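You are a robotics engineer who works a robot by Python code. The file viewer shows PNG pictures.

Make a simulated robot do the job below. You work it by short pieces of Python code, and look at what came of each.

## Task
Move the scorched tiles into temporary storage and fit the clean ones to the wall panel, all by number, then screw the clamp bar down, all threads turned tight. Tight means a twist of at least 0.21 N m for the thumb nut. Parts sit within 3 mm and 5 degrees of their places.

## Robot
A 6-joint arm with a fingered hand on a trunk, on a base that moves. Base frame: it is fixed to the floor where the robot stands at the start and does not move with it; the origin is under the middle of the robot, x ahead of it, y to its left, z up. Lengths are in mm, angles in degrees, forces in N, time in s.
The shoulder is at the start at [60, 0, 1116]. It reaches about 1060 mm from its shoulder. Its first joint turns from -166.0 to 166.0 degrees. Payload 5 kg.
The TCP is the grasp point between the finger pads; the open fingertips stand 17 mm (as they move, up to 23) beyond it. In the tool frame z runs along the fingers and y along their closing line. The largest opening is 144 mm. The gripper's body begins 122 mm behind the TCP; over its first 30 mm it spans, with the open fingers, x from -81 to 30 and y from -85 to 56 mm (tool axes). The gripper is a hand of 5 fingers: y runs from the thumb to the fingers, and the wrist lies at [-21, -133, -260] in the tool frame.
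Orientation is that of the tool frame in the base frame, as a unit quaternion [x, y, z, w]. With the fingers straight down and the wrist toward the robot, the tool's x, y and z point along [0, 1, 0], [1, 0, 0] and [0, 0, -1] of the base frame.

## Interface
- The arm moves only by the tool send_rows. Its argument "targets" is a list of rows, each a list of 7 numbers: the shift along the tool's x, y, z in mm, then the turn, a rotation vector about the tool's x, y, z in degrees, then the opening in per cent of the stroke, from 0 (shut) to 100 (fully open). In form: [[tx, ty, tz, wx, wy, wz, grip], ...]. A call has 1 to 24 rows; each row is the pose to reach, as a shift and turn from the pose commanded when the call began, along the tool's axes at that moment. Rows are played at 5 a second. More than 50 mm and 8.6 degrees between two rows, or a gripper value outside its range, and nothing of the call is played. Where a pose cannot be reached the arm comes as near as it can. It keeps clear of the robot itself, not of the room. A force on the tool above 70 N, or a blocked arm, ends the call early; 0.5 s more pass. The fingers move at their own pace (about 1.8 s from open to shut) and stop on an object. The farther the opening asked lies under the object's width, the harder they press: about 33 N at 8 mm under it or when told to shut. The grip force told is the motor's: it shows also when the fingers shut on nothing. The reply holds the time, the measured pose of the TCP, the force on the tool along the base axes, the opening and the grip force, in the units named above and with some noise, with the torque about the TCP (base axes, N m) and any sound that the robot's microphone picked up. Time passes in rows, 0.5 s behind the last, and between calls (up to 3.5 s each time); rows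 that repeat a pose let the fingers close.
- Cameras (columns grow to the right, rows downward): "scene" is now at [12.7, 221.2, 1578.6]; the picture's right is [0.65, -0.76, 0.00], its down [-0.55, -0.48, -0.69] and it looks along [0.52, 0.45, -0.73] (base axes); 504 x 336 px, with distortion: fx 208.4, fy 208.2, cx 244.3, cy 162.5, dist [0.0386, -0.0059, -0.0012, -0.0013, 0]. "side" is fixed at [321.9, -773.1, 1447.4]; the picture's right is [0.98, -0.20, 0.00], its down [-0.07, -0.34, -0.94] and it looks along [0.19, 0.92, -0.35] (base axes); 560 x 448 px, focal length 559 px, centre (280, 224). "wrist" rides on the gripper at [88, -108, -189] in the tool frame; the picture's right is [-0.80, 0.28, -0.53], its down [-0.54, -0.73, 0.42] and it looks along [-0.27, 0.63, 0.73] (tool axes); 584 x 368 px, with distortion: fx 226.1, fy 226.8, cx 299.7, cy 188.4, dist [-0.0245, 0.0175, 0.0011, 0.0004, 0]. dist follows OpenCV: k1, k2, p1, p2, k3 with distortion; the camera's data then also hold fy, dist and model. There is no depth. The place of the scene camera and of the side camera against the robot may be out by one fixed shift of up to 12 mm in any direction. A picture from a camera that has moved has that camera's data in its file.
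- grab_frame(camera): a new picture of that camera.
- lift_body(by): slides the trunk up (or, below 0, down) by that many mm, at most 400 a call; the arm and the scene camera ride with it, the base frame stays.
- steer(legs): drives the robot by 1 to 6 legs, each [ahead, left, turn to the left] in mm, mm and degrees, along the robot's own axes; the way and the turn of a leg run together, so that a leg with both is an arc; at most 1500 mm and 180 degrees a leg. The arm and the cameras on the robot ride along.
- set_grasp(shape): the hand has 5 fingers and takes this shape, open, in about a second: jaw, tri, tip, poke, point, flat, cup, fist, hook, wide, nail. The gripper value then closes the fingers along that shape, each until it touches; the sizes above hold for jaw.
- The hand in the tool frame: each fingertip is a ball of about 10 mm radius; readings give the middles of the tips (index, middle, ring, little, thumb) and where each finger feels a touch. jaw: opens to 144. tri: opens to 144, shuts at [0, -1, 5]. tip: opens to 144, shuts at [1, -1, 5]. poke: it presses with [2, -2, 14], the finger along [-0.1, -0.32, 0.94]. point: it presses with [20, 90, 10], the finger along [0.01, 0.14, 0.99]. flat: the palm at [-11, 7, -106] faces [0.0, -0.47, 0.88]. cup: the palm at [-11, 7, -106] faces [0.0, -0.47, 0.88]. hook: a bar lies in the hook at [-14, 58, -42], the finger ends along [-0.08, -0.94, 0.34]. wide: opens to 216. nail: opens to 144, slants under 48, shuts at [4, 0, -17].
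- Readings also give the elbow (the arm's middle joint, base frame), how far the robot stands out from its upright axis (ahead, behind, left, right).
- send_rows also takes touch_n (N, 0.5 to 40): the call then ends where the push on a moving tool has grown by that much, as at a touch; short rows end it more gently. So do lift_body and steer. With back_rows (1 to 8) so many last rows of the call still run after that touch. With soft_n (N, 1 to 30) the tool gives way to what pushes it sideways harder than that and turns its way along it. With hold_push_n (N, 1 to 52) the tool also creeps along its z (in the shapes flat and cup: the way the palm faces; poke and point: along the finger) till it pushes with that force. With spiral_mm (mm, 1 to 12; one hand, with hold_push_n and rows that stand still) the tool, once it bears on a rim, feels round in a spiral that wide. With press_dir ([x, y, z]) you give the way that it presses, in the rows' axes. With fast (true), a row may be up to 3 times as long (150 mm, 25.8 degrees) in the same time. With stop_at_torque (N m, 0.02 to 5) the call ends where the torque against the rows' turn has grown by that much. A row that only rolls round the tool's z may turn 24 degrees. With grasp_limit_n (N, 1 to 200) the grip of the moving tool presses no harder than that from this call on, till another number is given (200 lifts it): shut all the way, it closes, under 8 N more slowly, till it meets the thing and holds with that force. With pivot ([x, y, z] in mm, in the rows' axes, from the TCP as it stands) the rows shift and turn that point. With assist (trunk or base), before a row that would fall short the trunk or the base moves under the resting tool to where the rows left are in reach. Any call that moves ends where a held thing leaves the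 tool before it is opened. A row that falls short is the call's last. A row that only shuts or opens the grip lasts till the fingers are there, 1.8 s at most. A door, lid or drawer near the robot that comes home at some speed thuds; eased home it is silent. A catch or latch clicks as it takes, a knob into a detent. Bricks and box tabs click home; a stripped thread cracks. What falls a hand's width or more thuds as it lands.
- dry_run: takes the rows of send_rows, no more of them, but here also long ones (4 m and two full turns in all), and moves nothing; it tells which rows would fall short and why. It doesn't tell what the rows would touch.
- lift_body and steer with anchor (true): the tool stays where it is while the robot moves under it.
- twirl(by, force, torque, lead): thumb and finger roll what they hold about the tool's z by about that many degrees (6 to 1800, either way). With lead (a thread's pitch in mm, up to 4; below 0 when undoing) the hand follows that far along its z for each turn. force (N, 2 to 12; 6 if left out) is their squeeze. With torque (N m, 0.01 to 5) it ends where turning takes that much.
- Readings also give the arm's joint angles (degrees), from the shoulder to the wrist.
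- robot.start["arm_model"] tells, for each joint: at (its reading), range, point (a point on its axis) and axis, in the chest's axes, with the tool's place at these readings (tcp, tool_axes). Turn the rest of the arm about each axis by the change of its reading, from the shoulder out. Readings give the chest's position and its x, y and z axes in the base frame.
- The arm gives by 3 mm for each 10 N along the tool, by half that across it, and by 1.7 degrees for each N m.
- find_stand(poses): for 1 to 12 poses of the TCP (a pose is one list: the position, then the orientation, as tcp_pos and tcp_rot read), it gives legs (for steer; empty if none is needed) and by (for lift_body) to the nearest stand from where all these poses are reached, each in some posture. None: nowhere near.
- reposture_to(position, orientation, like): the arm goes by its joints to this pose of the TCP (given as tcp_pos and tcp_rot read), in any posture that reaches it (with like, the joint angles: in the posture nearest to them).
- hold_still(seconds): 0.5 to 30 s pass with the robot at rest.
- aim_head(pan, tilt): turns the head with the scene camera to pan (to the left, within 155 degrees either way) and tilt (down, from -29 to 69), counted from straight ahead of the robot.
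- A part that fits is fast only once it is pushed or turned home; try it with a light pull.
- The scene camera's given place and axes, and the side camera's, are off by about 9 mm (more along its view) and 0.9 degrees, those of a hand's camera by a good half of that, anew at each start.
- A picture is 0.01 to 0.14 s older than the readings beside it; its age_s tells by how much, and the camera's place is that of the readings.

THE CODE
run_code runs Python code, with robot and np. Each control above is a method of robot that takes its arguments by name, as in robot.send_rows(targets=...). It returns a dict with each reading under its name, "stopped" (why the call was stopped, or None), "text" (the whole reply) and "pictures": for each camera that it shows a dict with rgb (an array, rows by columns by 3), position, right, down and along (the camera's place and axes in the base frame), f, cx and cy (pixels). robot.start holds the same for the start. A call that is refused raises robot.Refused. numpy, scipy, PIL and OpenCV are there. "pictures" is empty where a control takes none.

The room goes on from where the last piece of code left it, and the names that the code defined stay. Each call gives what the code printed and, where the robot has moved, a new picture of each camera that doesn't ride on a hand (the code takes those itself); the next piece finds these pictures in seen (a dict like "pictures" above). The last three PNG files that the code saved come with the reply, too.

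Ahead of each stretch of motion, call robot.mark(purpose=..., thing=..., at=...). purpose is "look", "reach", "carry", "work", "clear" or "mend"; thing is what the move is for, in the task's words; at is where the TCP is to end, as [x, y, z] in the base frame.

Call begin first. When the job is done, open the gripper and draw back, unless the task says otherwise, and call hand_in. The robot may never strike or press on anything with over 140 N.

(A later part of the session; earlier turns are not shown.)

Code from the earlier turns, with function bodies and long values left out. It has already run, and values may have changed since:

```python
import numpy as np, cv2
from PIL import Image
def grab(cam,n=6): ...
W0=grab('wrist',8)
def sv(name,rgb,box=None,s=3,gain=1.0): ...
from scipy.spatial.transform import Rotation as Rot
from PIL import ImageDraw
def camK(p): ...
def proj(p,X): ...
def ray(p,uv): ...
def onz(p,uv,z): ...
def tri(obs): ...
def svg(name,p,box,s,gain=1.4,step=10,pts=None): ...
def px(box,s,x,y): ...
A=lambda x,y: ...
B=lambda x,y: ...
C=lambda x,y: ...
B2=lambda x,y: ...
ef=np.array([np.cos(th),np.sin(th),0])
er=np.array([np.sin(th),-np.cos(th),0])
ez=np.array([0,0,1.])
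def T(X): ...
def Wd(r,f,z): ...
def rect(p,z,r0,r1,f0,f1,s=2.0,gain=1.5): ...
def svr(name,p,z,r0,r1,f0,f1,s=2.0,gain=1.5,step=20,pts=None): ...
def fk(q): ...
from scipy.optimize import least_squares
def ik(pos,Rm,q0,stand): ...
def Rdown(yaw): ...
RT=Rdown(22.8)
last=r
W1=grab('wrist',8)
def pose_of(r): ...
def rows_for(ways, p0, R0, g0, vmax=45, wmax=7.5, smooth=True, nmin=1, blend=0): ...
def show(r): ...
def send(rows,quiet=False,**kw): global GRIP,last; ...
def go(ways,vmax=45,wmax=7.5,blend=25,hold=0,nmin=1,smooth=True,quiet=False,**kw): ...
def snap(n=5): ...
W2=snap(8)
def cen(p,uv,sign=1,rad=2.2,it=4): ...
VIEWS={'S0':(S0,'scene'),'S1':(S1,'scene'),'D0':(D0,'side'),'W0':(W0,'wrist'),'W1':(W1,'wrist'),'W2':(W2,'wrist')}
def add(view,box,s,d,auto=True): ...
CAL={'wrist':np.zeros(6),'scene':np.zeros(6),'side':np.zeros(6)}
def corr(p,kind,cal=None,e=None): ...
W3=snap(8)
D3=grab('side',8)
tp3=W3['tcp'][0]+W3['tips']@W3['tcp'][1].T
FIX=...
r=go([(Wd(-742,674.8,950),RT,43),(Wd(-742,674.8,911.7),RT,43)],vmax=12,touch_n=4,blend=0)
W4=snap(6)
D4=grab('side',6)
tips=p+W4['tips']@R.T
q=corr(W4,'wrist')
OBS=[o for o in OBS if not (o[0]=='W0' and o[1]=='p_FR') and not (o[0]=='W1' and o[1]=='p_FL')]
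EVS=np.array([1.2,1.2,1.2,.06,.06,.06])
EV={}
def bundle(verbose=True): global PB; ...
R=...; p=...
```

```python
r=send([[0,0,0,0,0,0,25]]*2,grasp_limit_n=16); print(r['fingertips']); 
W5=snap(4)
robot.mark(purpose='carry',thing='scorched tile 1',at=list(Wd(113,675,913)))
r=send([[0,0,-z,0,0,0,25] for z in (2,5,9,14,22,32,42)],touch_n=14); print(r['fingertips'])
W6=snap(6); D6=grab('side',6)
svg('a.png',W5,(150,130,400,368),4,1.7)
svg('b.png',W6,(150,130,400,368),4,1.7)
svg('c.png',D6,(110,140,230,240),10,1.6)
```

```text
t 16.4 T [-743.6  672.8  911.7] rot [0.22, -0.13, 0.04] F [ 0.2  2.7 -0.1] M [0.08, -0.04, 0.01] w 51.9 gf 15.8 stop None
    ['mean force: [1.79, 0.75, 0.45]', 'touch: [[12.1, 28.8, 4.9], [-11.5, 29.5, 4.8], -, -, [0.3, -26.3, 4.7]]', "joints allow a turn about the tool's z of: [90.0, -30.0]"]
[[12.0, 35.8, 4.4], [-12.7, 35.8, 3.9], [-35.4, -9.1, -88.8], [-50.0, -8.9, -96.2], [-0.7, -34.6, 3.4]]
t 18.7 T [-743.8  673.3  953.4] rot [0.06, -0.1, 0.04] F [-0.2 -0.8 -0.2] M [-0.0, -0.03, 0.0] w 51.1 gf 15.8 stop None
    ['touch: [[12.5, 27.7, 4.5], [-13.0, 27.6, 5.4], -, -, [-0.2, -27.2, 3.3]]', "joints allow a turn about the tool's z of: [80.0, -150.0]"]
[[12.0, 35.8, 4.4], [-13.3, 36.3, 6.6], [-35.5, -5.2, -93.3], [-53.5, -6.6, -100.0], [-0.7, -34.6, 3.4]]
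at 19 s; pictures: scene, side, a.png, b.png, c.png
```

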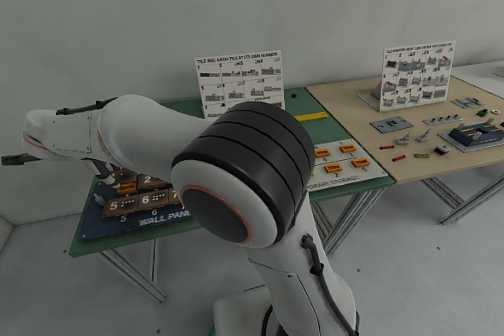

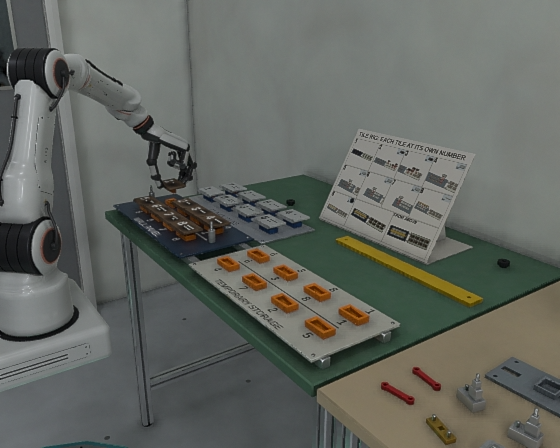

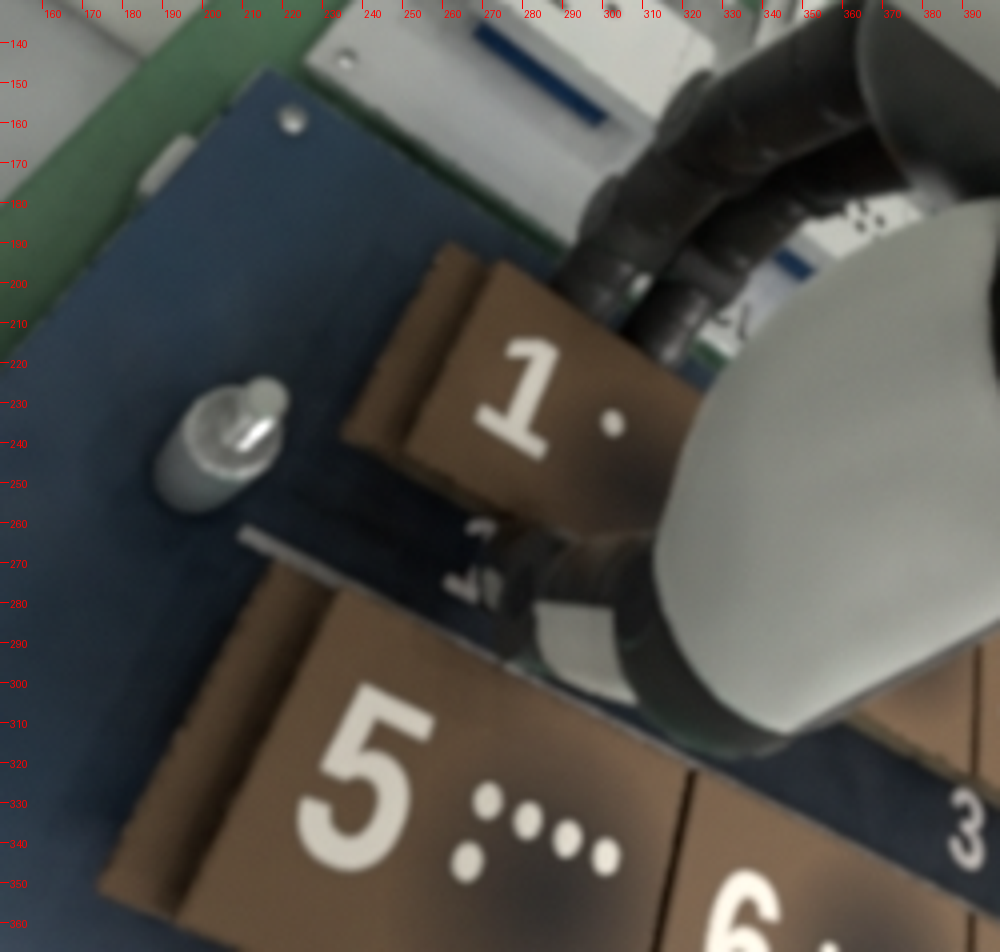

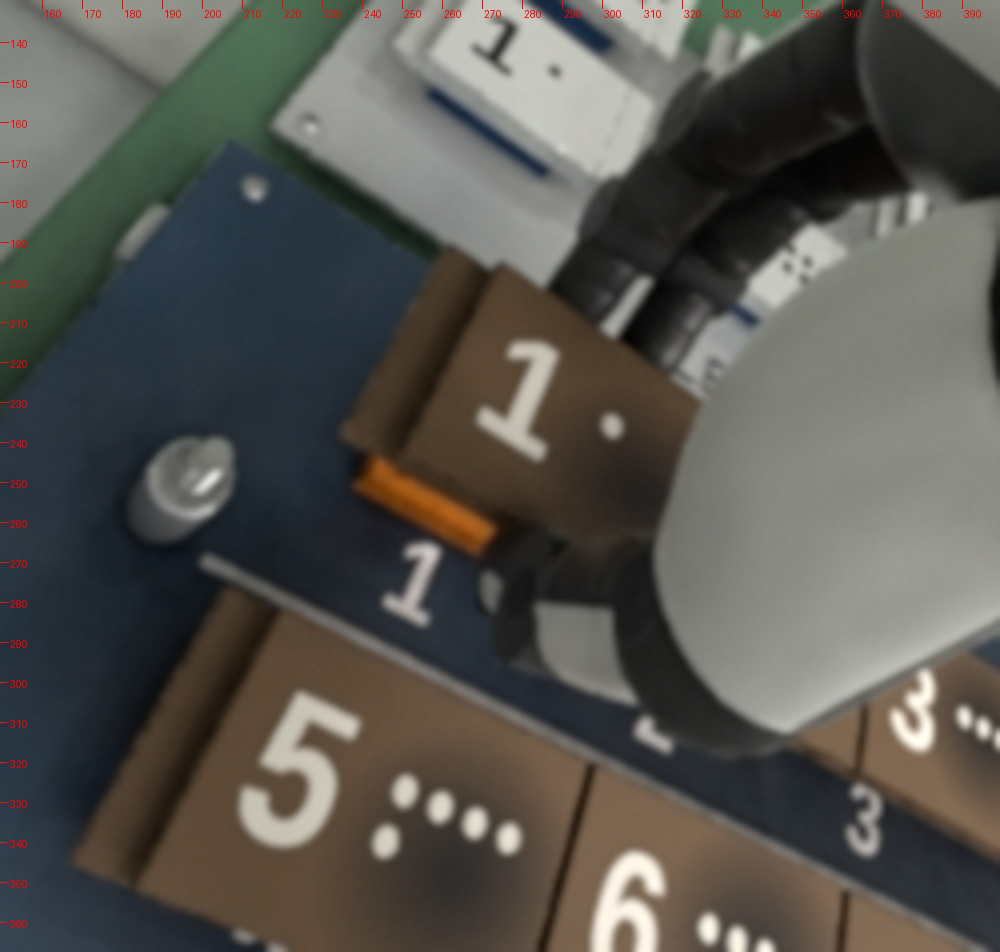

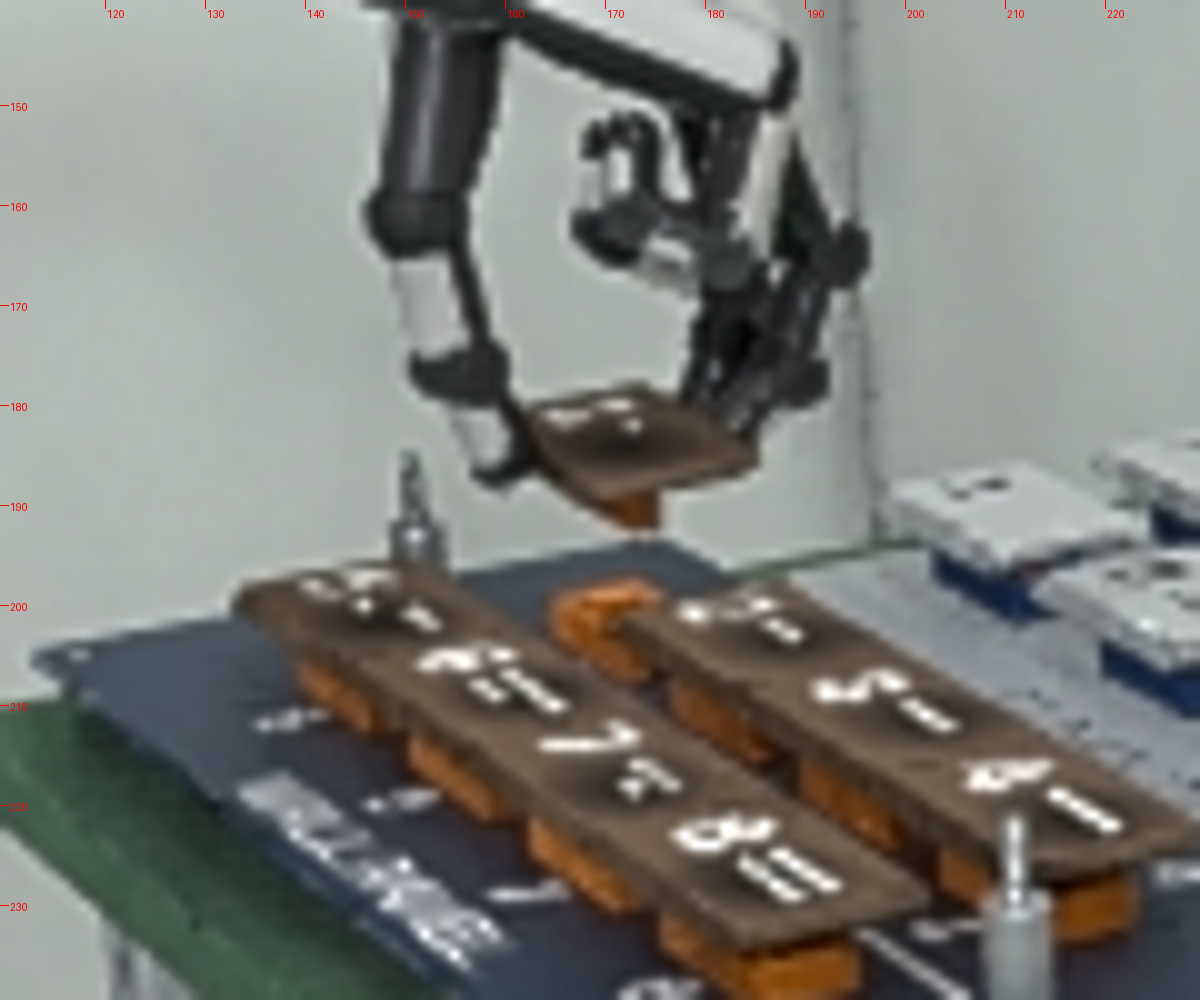

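```python
p0,R0=pose_of(last)
ways=[(Wd(-720,674,980),RT,25),(Wd(60,675,985),RT,25),(Wd(113,675,972),RT,25)]
rows=rows_for(ways,p0,R0,25,48,7.5,True,1,30); print(len(rows))
d=robot.dry_run(targets=[[float(x) for x in r_] for r_ in rows]); print(d['text'])
if 'short' not in d['text'] or 'no row' in d['text'].lower():
    r=send(rows+[rows[-1]]); print(r['fingertips'],r['joint angles'])
    W7=snap(6); D7=grab('side',6)
    q=corr(W7,'wrist')
    svg('a.png',W7,(0,0,584,368),2,1.5,50,pts=proj(q,np.array(list(PB.values()))))
    svg('b.png',D7,(290,220,410,350),8,1.5)
```

```text
20
every row is in reach
fingertips at the last pose, as now bent (base frame): [[696.0, 182.0, 963.0], [705.0, 159.0, 962.0], [676.0, 122.0, 1061.0], [681.0, 105.0, 1068.0], [635.0, 144.0, 964.0]]
t 23.7 T [114.7 678.6 966.7] rot [-0.29, 0.22, -0.12] F [ 0.6 -0.2  0.5] M [-0.01, -0.01, -0.01] w 49.9 gf 15.8 stop None
    ['touch: [[13.6, 28.3, 5.8], [-12.7, 28.2, 6.1], -, -, [1.0, -27.1, 3.8]]', "joints allow a turn about the tool's z of: [150.0, -60.0]"]
[[12.5, 36.2, 5.8], [-13.3, 36.3, 6.6], [-35.5, -5.2, -93.3], [-53.5, -6.6, -100.0], [-0.7, -34.6, 3.4]] [50.9, 25.9, 0.0, 80.0, 17.8, 63.8, -83.9]
at 24 s; pictures: scene, side, a.png, b.png
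```

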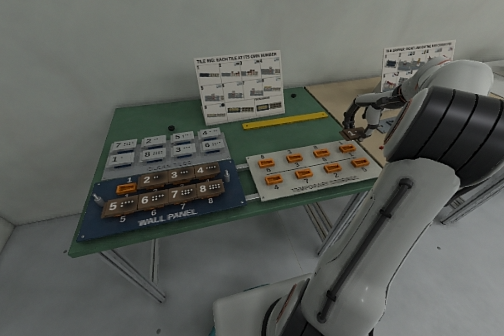

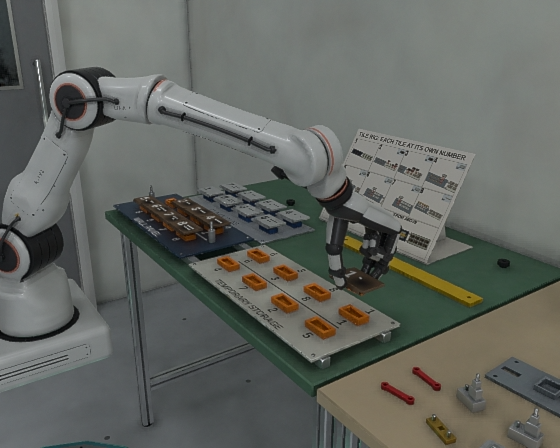

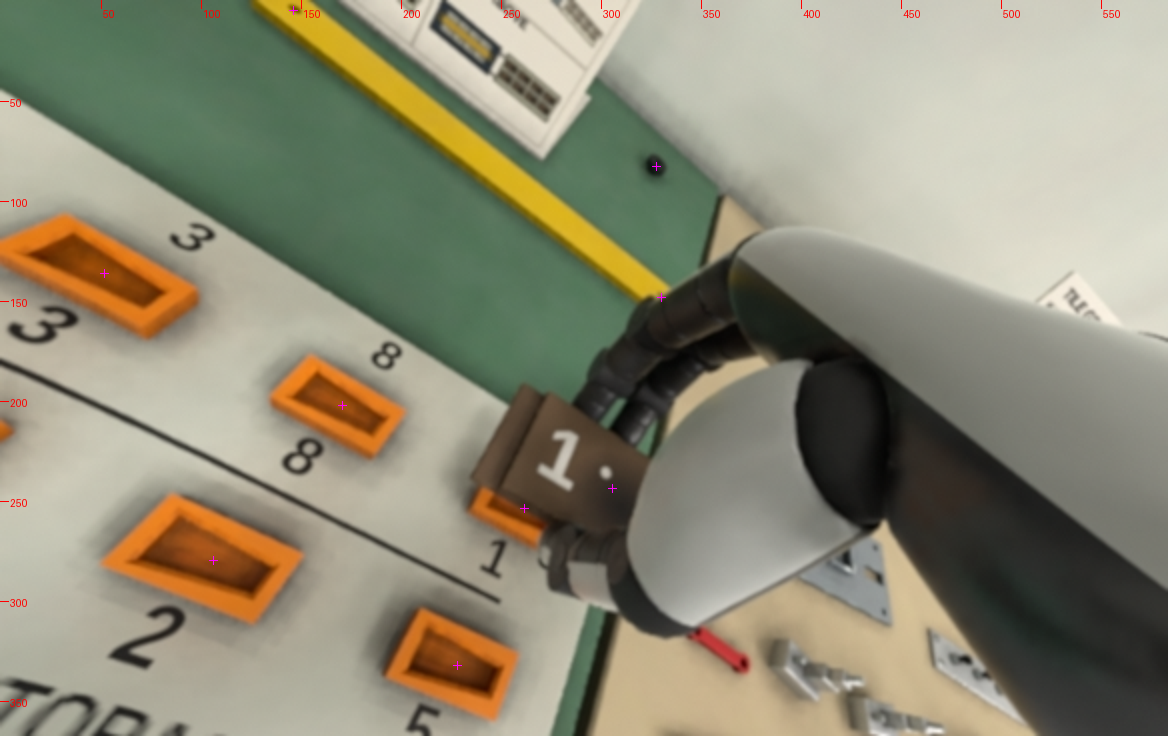

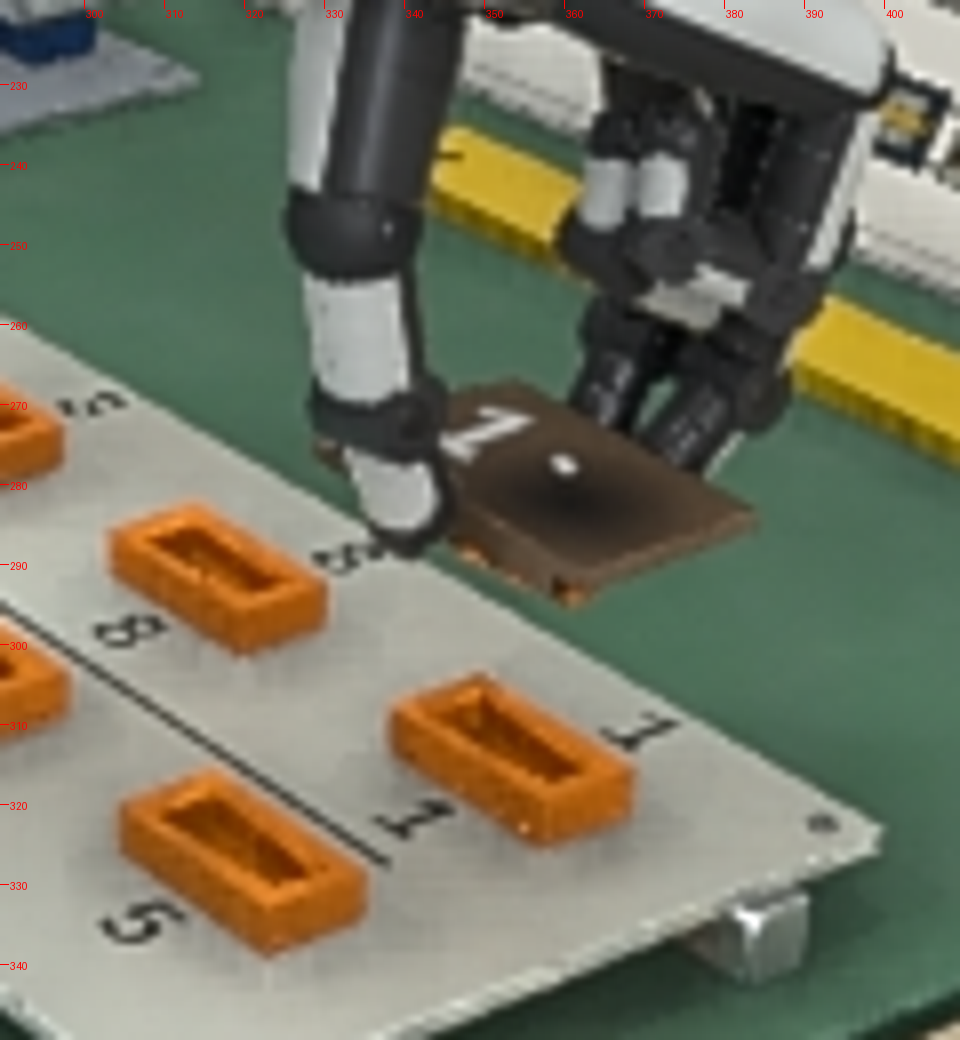

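```python
q=corr(W7,'wrist')
svr('a.png',q,890.8,-170,170,540,720,4,1.5,10)
svr('b.png',corr(W6,'wrist'),890.8,-850,-650,600,740,5,1.7,10)
S7=grab('scene',8)
svr('c.png',corr(S7,'scene'),890.8,-850,-650,600,740,5,1.7,10)
print(last['chest position'],last['chest axes'])
```

```text
[-23.8, 342.6, 1002.1] [[0.9222, 0.3868, -0.0009], [-0.3868, 0.9222, 0.0009], [0.0011, -0.0005, 1.0]]
at 24 s; pictures: a.png, b.png, c.png
```

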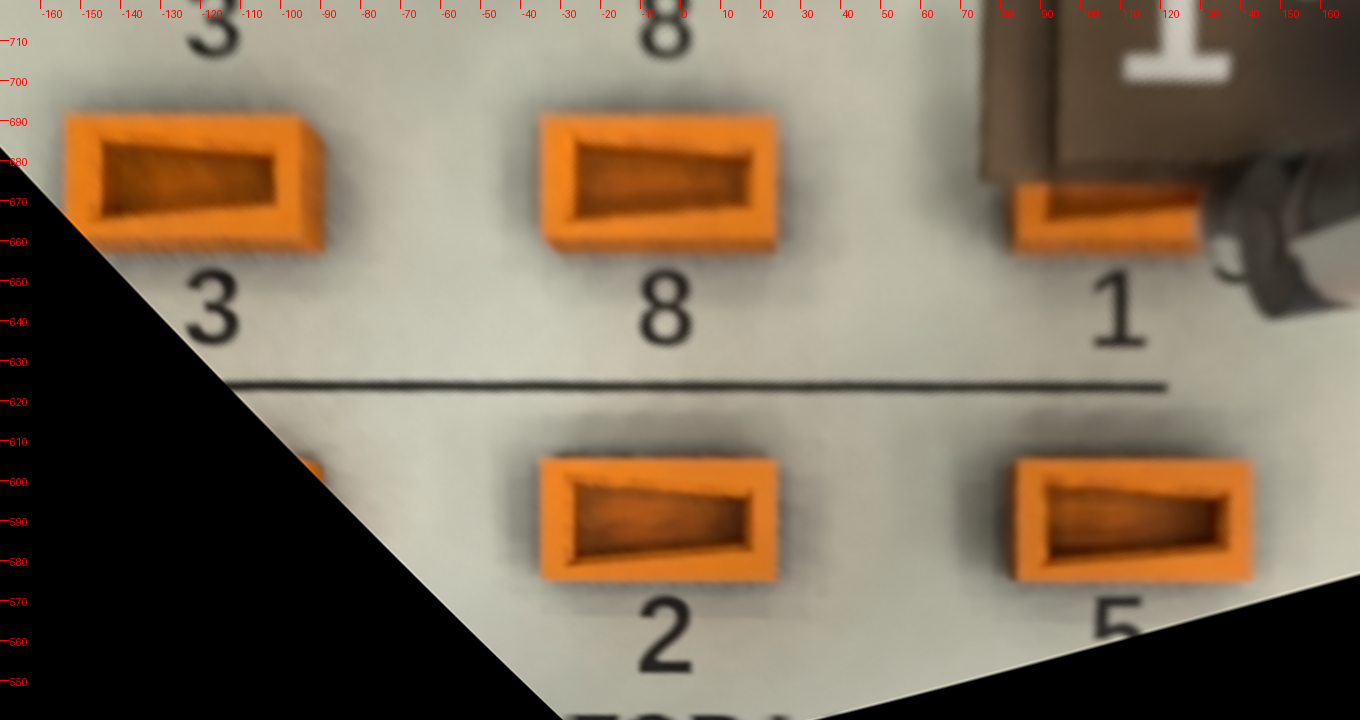

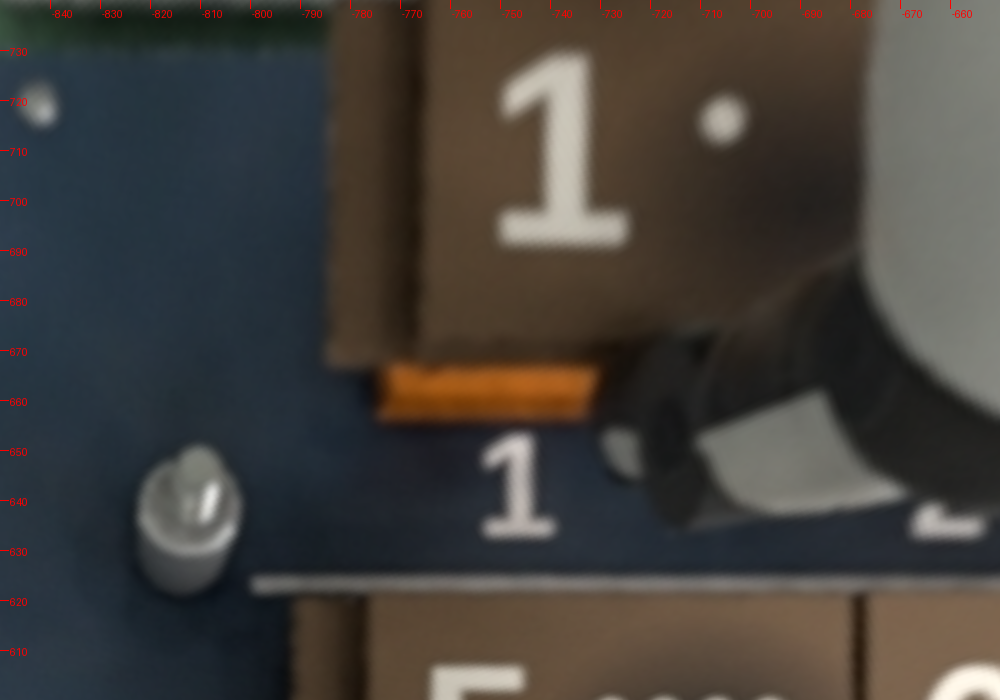

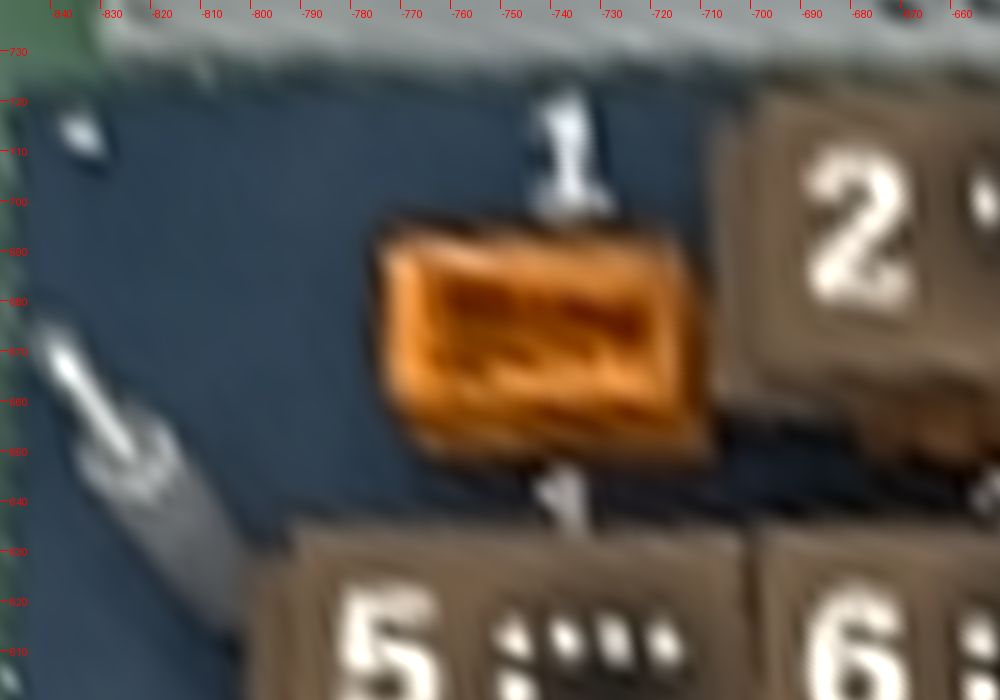

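```python
from scipy.ndimage import map_coordinates, gaussian_filter
from scipy.spatial import ConvexHull
def samp(im,uv): return map_coordinates(im,[uv[...,1],uv[...,0]],order=1,mode='nearest')
def orange(p):
    a=np.asarray(p['rgb'],float); return (a[...,0]-a[...,2])/(a.sum(2)+30)*100
def Wv(a): a=np.asarray(a,float); return a[...,0:1]*er+a[...,1:2]*ef+a[...,2:3]*ez
def box_sil(q,c,L,Wd_,H):
    # silhouette edges of a box with top centre c (table coords): list of (corner a, corner b) in unit coords
    U=np.array([[x,y,z] for z in (0,-1) for x,y in ((-.5,-.5),(.5,-.5),(.5,.5),(-.5,.5))])
    uv=proj(q,Wv(c+U*[L,Wd_,H])); h=ConvexHull(uv).vertices
    return [(U[h[i]],U[h[(i+1)%len(h)]]) for i in range(len(h))],uv.mean(0)
def sock_edges(p,q,c,L,Wd_,H,rng=3.0):
    cam=T(q['position']); dpt=(Wv(np.array(c))-q['position'])@q['along']
    if dpt<60: return []
    uvc=proj(q,Wv(np.array(c)))[0]; Hh,Ww=p['rgb'].shape[:2]
    if not(-20<uvc[0]<Ww+20 and -20<uvc[1]<Hh+20) or np.linalg.norm(Wv(np.array(c))-q['position'])>2.0*dpt: return []
    a=np.asarray(p['rgb'],float); O=a[...,0]-a[...,2]; On=orange(p); out=[]
    sil,mid=box_sil(q,np.array(c),L,Wd_,H); ts=np.arange(-rng-2,rng+2.01,.25)
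    for A_,B_ in sil:
        e=proj(q,Wv(np.array(c)+np.array([A_,B_])*[L,Wd_,H])); ln=np.linalg.norm(e[1]-e[0])
        if ln<7: continue
        n=np.array([e[1,1]-e[0,1],e[0,0]-e[1,0]])/ln
        if n@(e.mean(0)-mid)<0: n=-n
        for t in np.linspace(2.5/ln,1-2.5/ln,max(2,int((ln-5)/2.5))):
            u=A_+(B_-A_)*t; uv=proj(q,Wv(np.array(c)+u*[L,Wd_,H]))[0]
            if not(5<uv[0]<Ww-6 and 5<uv[1]<Hh-6): continue
            pts=uv+ts[:,None]*n; pr=samp(O,pts); g=-np.gradient(gaussian_filter(pr,2))
            g[np.abs(ts)>rng]=0; i=np.argmax(g)
            if abs(ts[i])>rng-.3: continue
            i0=max(i-8,0); i1=min(i+8,len(ts)-1); on=samp(On,pts)
            if on[i0]<28 or on[i1]>12: continue
            half=(pr[i0]+pr[i1])/2; seg=pr[i0:i1+1]; k=np.where((seg[:-1]>=half)&(seg[1:]<half))[0]
            if len(k)==0: continue
            k=k[0]; tt=ts[i0+k]+.25*(seg[k]-half)/(seg[k]-seg[k+1])
            out.append((u,n,uv+tt*n))
    return out
RIG=dict(sr=113.5,sf=675.3,sp=118.,rp=85.,sz=892.,L=59.,W=30.,H=13.,yaw=0.,pr=-742.,pf=675.,pp=90.,pz=892.,pyaw=0.)
SPOS={1:(0,0),8:(1,0),3:(2,0),6:(3,0),5:(0,1),2:(1,1),7:(2,1),4:(3,1)}
def sockc(k,G=None):
    G=G or RIG; n=int(k[1])
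    if k[0]=='s':
        i,j=SPOS[n]; return np.array([G['sr']-i*G['sp'],G['sf']-j*G['rp']-i*G['sp']*np.radians(G['yaw']),G['sz']])
    i,j=(n-1)%4,(n-1)//4; return np.array([G['pr']+i*G['pp'],G['pf']-j*G['rp']+i*G['pp']*np.radians(G['pyaw']),G['pz']])
def fit_sockets(views,free,cal_free=False,it=3,verbose=True):
    # views: list of dict(p,kind,socks,pts)
    evs=[v.get('ev',np.zeros(6)) for v in views]
    for k_ in range(it):
        E=[]
        for v,e in zip(views,evs):
            q=corr(v['p'],v['kind'],e=e); d={}
            for s in v['socks']:
                o=sock_edges(v['p'],q,sockc(s),RIG['L'],RIG['W'],RIG['H'],3.5 if k_==0 else 2.0)
                if len(o)>=3: d[s]=tuple(np.array(x) for x in zip(*o))
            E.append(d)
        nf=len(free)
        def res(x):
            G=dict(RIG); G.update(zip(free,x[:nf])); out=[]
            for j,v in enumerate(views):
                e=x[nf+6*j:nf+6*j+6]; q=corr(v['p'],v['kind'],e=e)
                for s,(u,n,m) in E[j].items():
                    out.append(((proj(q,Wv(sockc(s,G)+u*[G['L'],G['W'],G['H']]))-m)*n).sum(1)/.45)
                for X,uv in v.get('pts',[]): out.append((proj(q,X)[0]-uv)/.25)
                out.append(e/v.get('sig',np.array([1.2,1.2,1.2,.12,.12,.12])))
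            return np.concatenate(out)
        s=least_squares(res,np.r_[[RIG[k] for k in free],np.concatenate(evs)],loss='soft_l1')
        RIG.update(zip(free,s.x[:nf])); evs=list(s.x[nf:].reshape(-1,6))
    for v,e,d in zip(views,evs,E):
        v['ev']=e; v['p']['ev']=e
        if verbose: print('  ev',T(camK(v['p'])[2].T@e[:3]),np.round(e[3:],2).tolist(),{k:len(x[0]) for k,x in d.items()},len(v.get('pts',[])))
    if verbose:
        print('  rms',np.sqrt(np.mean(s.fun**2)).round(2))
        if nf: print({k:round(float(RIG[k]),2) for k in free},np.sqrt(np.diag(np.linalg.inv(s.jac.T@s.jac)))[:nf].round(2).tolist())
def dotpts(p,names,kind='wrist',rad=3.5):
    q=corr(p,kind); out=[]
    for n in names:
        uv=proj(q,PB[n])[0]; u2=cen(p,uv,1,rad,8); out.append((PB[n],np.array(u2)))
    return out
allS=['s%d'%i for i in range(1,9)]
V7=dict(p=W7,kind='wrist',socks=allS)
V6=dict(p=W6,kind='wrist',socks=['p1'],pts=dotpts(W6,['d5_1','d5_2','d5_3','d5_4','d5_5','d6_1','p_FL']))
V0=dict(p=W0,kind='wrist',socks=['s6','s4','s3','s7'],pts=[(PB[o[1]],o[2]) for o in OBS if o[0]=='W0' and o[1][0]=='d'],ev=EV['W0'])
V2=dict(p=W2,kind='wrist',socks=['s6','s4','s3','s7'],pts=[(PB[o[1]],o[2]) for o in OBS if o[0]=='W2' and o[1][0]=='d'],ev=EV['W2'])
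fit_sockets([V7,V6,V0,V2],['sr','sf','sp','rp','sz','L','W','H','yaw','pr','pf'])
```

```text
ev [ 0.7 -1.2 -1. ] [-0.07, 0.06, 0.03] {'s1': 14, 's2': 89, 's3': 79, 's5': 49, 's8': 58} 0
  ev [ 0.5  0.3 -1.5] [0.16, -0.09, -0.06] {'p1': 13} 7
  ev [-0.2 -0.7 -0.3] [0.01, 0.07, 0.08] {'s6': 14, 's4': 14, 's3': 12, 's7': 8} 13
  ev [-0.7  0.5  0.5] [-0.03, -0.03, 0.06] {'s6': 10, 's4': 11, 's3': 7, 's7': 13} 9
  rms 0.41
{'sr': 112.64, 'sf': 673.15, 'sp': 117.06, 'rp': 84.35, 'sz': 893.97, 'L': 57.63, 'W': 29.96, 'H': 11.51, 'yaw': 0.01, 'pr': -742.18, 'pf': 674.12} [1.36, 0.89, 0.36, 0.27, 0.9, 0.23, 0.12, 0.27, 0.06, 0.56, 0.25]
at 24 s; pictures: none, as the robot has not moved
```

```python
# tile frame: origin on the top face above the foot's middle, axes as the table's (r,f,z)
def cam_of(p): return corr(p,'wrist',e=p.get('ev'))
BT=np.c_[er,ef,ez]
def tile_pts(pose,U):  # pose: r,f,z, rotvec deg (table axes)
    return Wv(np.array(pose[:3])+np.asarray(U,float)@Rot.from_rotvec(np.radians(pose[3:6])).as_matrix().T)
def tile_rect(p,q,pose,s=6,x0=-58,x1=55,y0=-36,y1=36,gain=1.7):
    xx,yy=np.meshgrid(np.arange(x0,x1,1/s),np.arange(y1,y0,-1/s)); U=np.stack([xx,yy,0*xx],-1).reshape(-1,3)
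    uv=proj(q,tile_pts(pose,U)).reshape(xx.shape+(2,)).astype(np.float32)
    im=Image.fromarray(np.clip(cv2.remap(np.asarray(p['rgb'],np.float32),uv[...,0],uv[...,1],cv2.INTER_CUBIC)*gain,0,255).astype(np.uint8)); d=ImageDraw.Draw(im)
    f=lambda x,y:((x-x0)*s,(y1-y)*s)
    d.line([f(-38.2,27.5),f(50.3,27.5),f(50.3,-27.5),f(-38.2,-27.5),f(-38.2,27.5)],fill=(255,0,255))
    d.line([f(5.9,2.9),f(5.9,6.9)],fill=(255,0,255)); d.line([f(3.9,4.9),f(7.9,4.9)],fill=(255,0,255))
    return im
def gray(p): return np.log(np.asarray(p['rgb'],float).mean(2)+8)
def make_tmpl(p,q,pose,x1=13):
    xx,yy=np.meshgrid(np.arange(-33,x1,.7),np.arange(-19,21,.7)); U=np.stack([xx,yy,0*xx],-1).reshape(-1,3)
    g=gray(p); return U,samp(g,proj(q,tile_pts(pose,U))),xx.shape
def align(p,q,tm,pose0,sig=(3,3,3,2,2,3)):
    U,t,sh=tm; g=gray(p); pose=np.array(pose0,float)
    for sm in (2.5,1.0):
        hp=lambda a:(gaussian_filter(a.reshape(sh),sm)-gaussian_filter(a.reshape(sh),9)).ravel()
        t2=hp(t); t2/=t2.std()
        def res(x):
            a=hp(samp(g,proj(q,tile_pts(x,U)))); return np.r_[(a/a.std()-t2)/.8,(x-pose0)/np.array(sig)]
        s=least_squares(res,pose,diff_step=None,x_scale=1.0,jac='3-point',method='trf'); pose=s.x
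    return pose,np.sqrt(np.mean(s.fun[:-6]**2))*.8,np.sqrt(np.diag(np.linalg.inv(s.jac.T@s.jac)))
for k in ('W3','W4'): VIEWS[k][0]['ev']=EV[k]
seat1=np.array([-736.3-5.9,679.5-4.9,913.4,0,0,0])
tm=make_tmpl(W4,cam_of(W4),seat1)
ims=[]
for nm,w in (('W3',W3),('W4',W4),('W5',W5),('W6',W6),('W7',W7)):
    q=cam_of(w); d=T(q['position']-cam_of(W4)['position']) if nm in('W6','W7') else np.zeros(3)
    po,e,sd=align(w,q,tm,seat1+np.r_[d,0,0,0]); print(nm,np.round(po,2).tolist(),round(e,2),sd.round(2).tolist(),'rel tcp',po[:3]-T(w['tcp'][0]))
    ims.append(tile_rect(w,q,po))
def mont(name,ims,nc=2):
    w=max(i.width for i in ims);h=max(i.height for i in ims); M=Image.new('RGB',(w*nc,h*((len(ims)+nc-1)//nc)))
    for k,i in enumerate(ims): M.paste(i,((k%nc)*w,(k//nc)*h))
    M.save(name)
mont('a.png',ims)
```

```text
W3 [-742.74, 673.57, 915.46, -0.59, -0.15, 0.2] 0.09 [0.26, 0.4, 0.93, 0.68, 0.6, 0.24] rel tcp [ -3.   -1.2 -59.8]
W4 [-742.2, 674.6, 913.4, 0.0, 0.0, 0.0] 0.0 [0.28, 0.4, 0.69, 0.52, 0.43, 0.23] rel tcp [1.2 2.2 1.7]
W5 [-742.68, 673.64, 915.42, 1.85, -0.07, 0.02] 0.07 [0.28, 0.4, 0.69, 0.56, 0.47, 0.23] rel tcp [0.9 0.8 3.7]
W6 [-742.1, 672.26, 955.04, 1.64, 1.03, -0.28] 0.07 [0.28, 0.4, 0.69, 0.55, 0.45, 0.23] rel tcp [ 1.7 -1.1  1.6]
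W7 [114.92, 674.58, 968.38, 0.58, 0.4, 0.06] 0.09 [0.27, 0.39, 0.69, 0.54, 0.45, 0.22] rel tcp [ 0.2 -4.   1.7]
at 24 s; pictures: a.png
```

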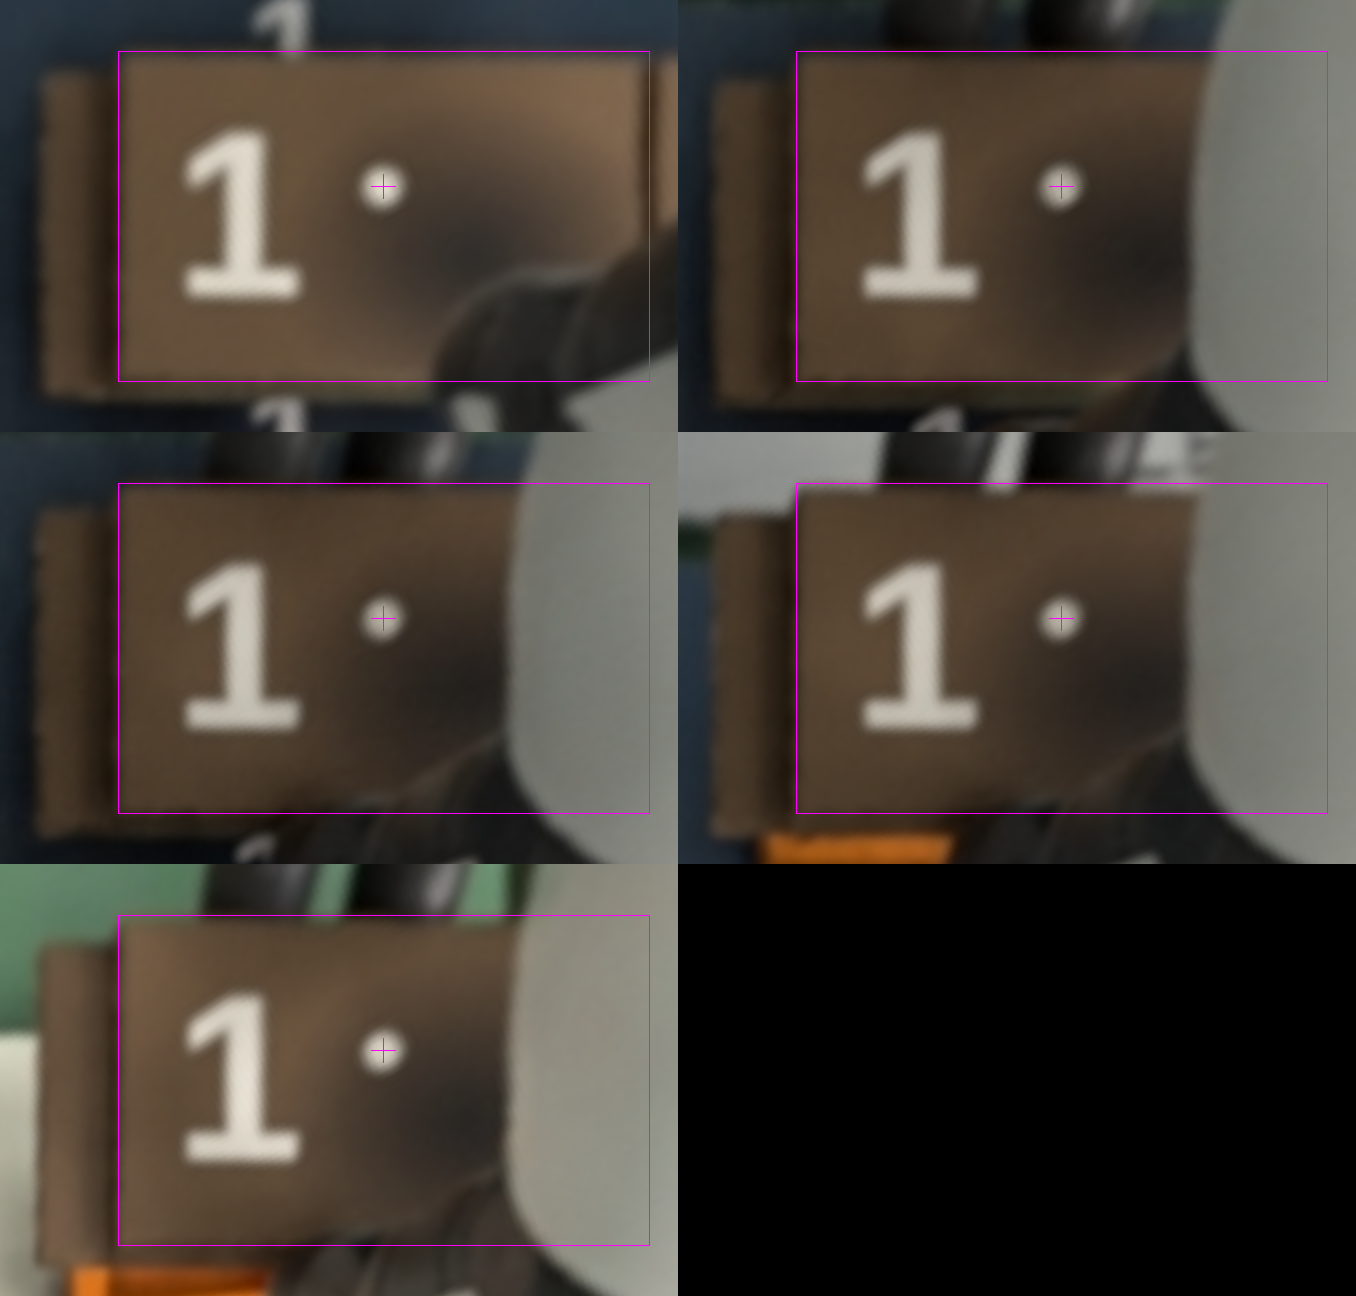

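```python
for w in (W5,W6,W7):
    p,R=w['tcp']; print(R.T@(w['position']-p))
def rel_rows(lst,R0=None):
    # lst: (dr,df,dz,grip[,rotvec table deg]) relative to the commanded pose
    R0=pose_of(last)[1] if R0 is None else R0; rows=[]
    for e in lst:
        w=R0.T@Wd(*e[4]) if len(e)>4 else np.zeros(3)
        rows.append(list(R0.T@Wd(*e[:3]))+list(w)+[e[3]])
    return rows
dr,df=-2.1,-1.2; H=968.4-914.4
zs=[-10,-22,-(H-20),-(H-15)]+[-(H-h) for h in (12,9,6,3,0.5,-1.5)]
r=send(rel_rows([(dr*min(1,(i+1)/2),df*min(1,(i+1)/2),z,25) for i,z in enumerate(zs)]),touch_n=4)
W8=snap(5); D8=grab('side',5)
V8=dict(p=W8,kind='wrist',socks=['s2','s3','s5','s8','s7']); fit_sockets([V8],[])
po,e,sd=align(W8,cam_of(W8),tm,np.r_[112.6,673.6,915,0,0,0]); print(np.round(po,2).tolist(),e)
svg('a.png',W8,(100,100,400,368),3,1.5,50)
svg('b.png',D8,(290,240,410,350),8,1.5)
```

```text
[  86.8 -105.6 -189.3]
[  87.1 -107.2 -189.3]
[  87.8 -109.1 -188.9]
t 26.9 T [111.4 674.1 919.6] rot [-0.29, 0.22, -0.12] F [-0.3 -0.1  0.1] M [-0.03, 0.0, 0.0] w 49.9 gf 15.6 stop stopped in row 10: the force on the tool changed by as much as was asked; the commanded pose now lies on the row's line, as far along as the tool got
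    ['touch: [[11.6, 28.5, 6.1], [-12.7, 28.8, 6.6], -, -, [-0.2, -27.0, 4.7]]', "joints allow a turn about the tool's z of: [30.0, -70.0]", "stopped in row 10: the force on the tool changed by as much as was asked; the commanded pose now lies on the row's line, as far along as the tool got"]
  ev [ 0.2 -1.1 -1.2] [-0.12, 0.02, 0.09] {'s2': 104, 's3': 82, 's5': 49, 's8': 67} 0
  rms 0.42
[112.04, 672.24, 920.74, 0.63, 0.44, 0.73] 0.09427173354217597
at 27 s; pictures: scene, side, a.png, b.png
```

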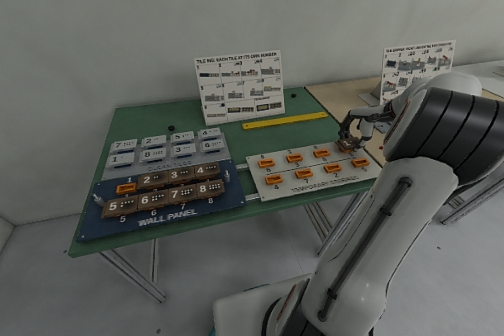

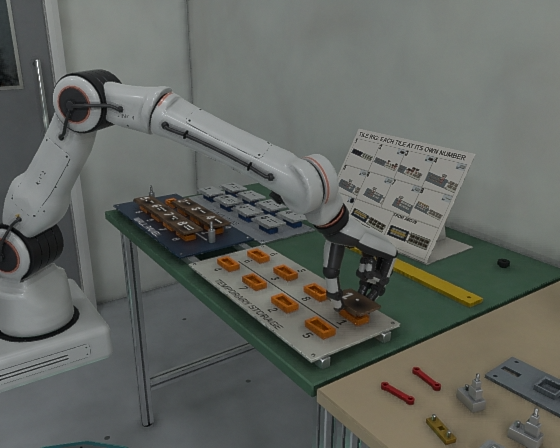

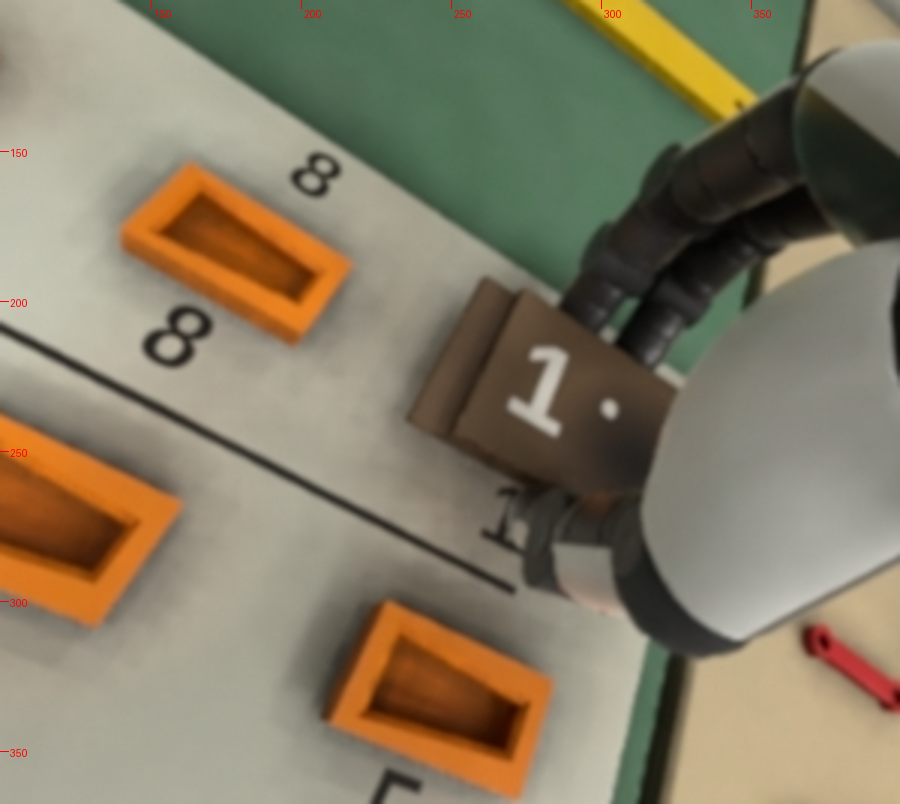

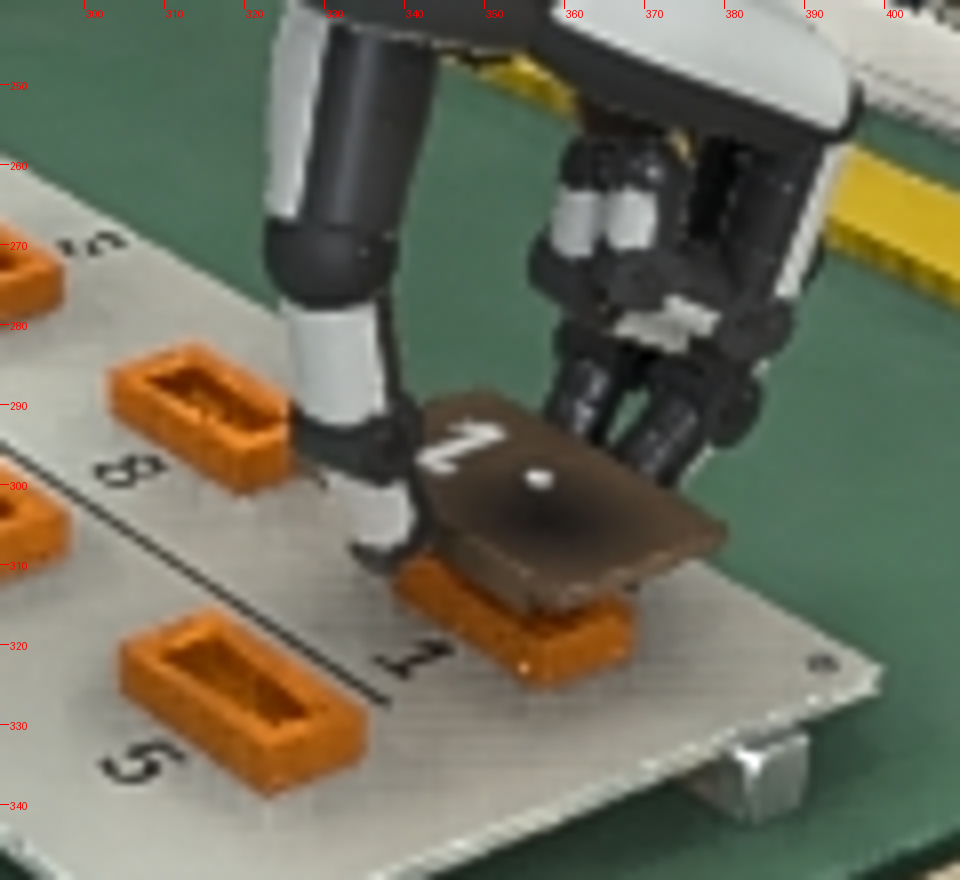

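```python
qd=corr(D6,'side')
po6=np.array([-742.1,671.8,955.0,1.6,1.0,-.3])
def wire(pose,depth):
    U=[[49,27,0],[49,-27,0],[-37.3,27,0],[-37.3,-27,0],[5.9,5.4,0],[20,5.5,-depth],[20,-5.5,-depth],[-20,-8,-depth]]
    return tile_pts(pose,U)
svg('a.png',D6,(150,170,200,215),20,1.6,5,pts=np.r_[proj(qd,wire(po6,25)),proj(qd,wire(po6,31))[5:],proj(qd,Wv(np.array([-742.2,674.1,892])+np.array([[x,y,0] for x in(-29,29) for y in(-15,15)])))])
svg('b.png',D8,(325,280,385,335),16,1.5,5,pts=np.r_[proj(qd,wire(np.array([112,671.7,920.7,.6,.4,.7]),25)),proj(qd,Wv(np.array([112.6,673.15,894])+np.array([[x,y,0] for x in(-29,29) for y in(-15,15)])))])
```

```text
at 27 s; pictures: a.png, b.png
```

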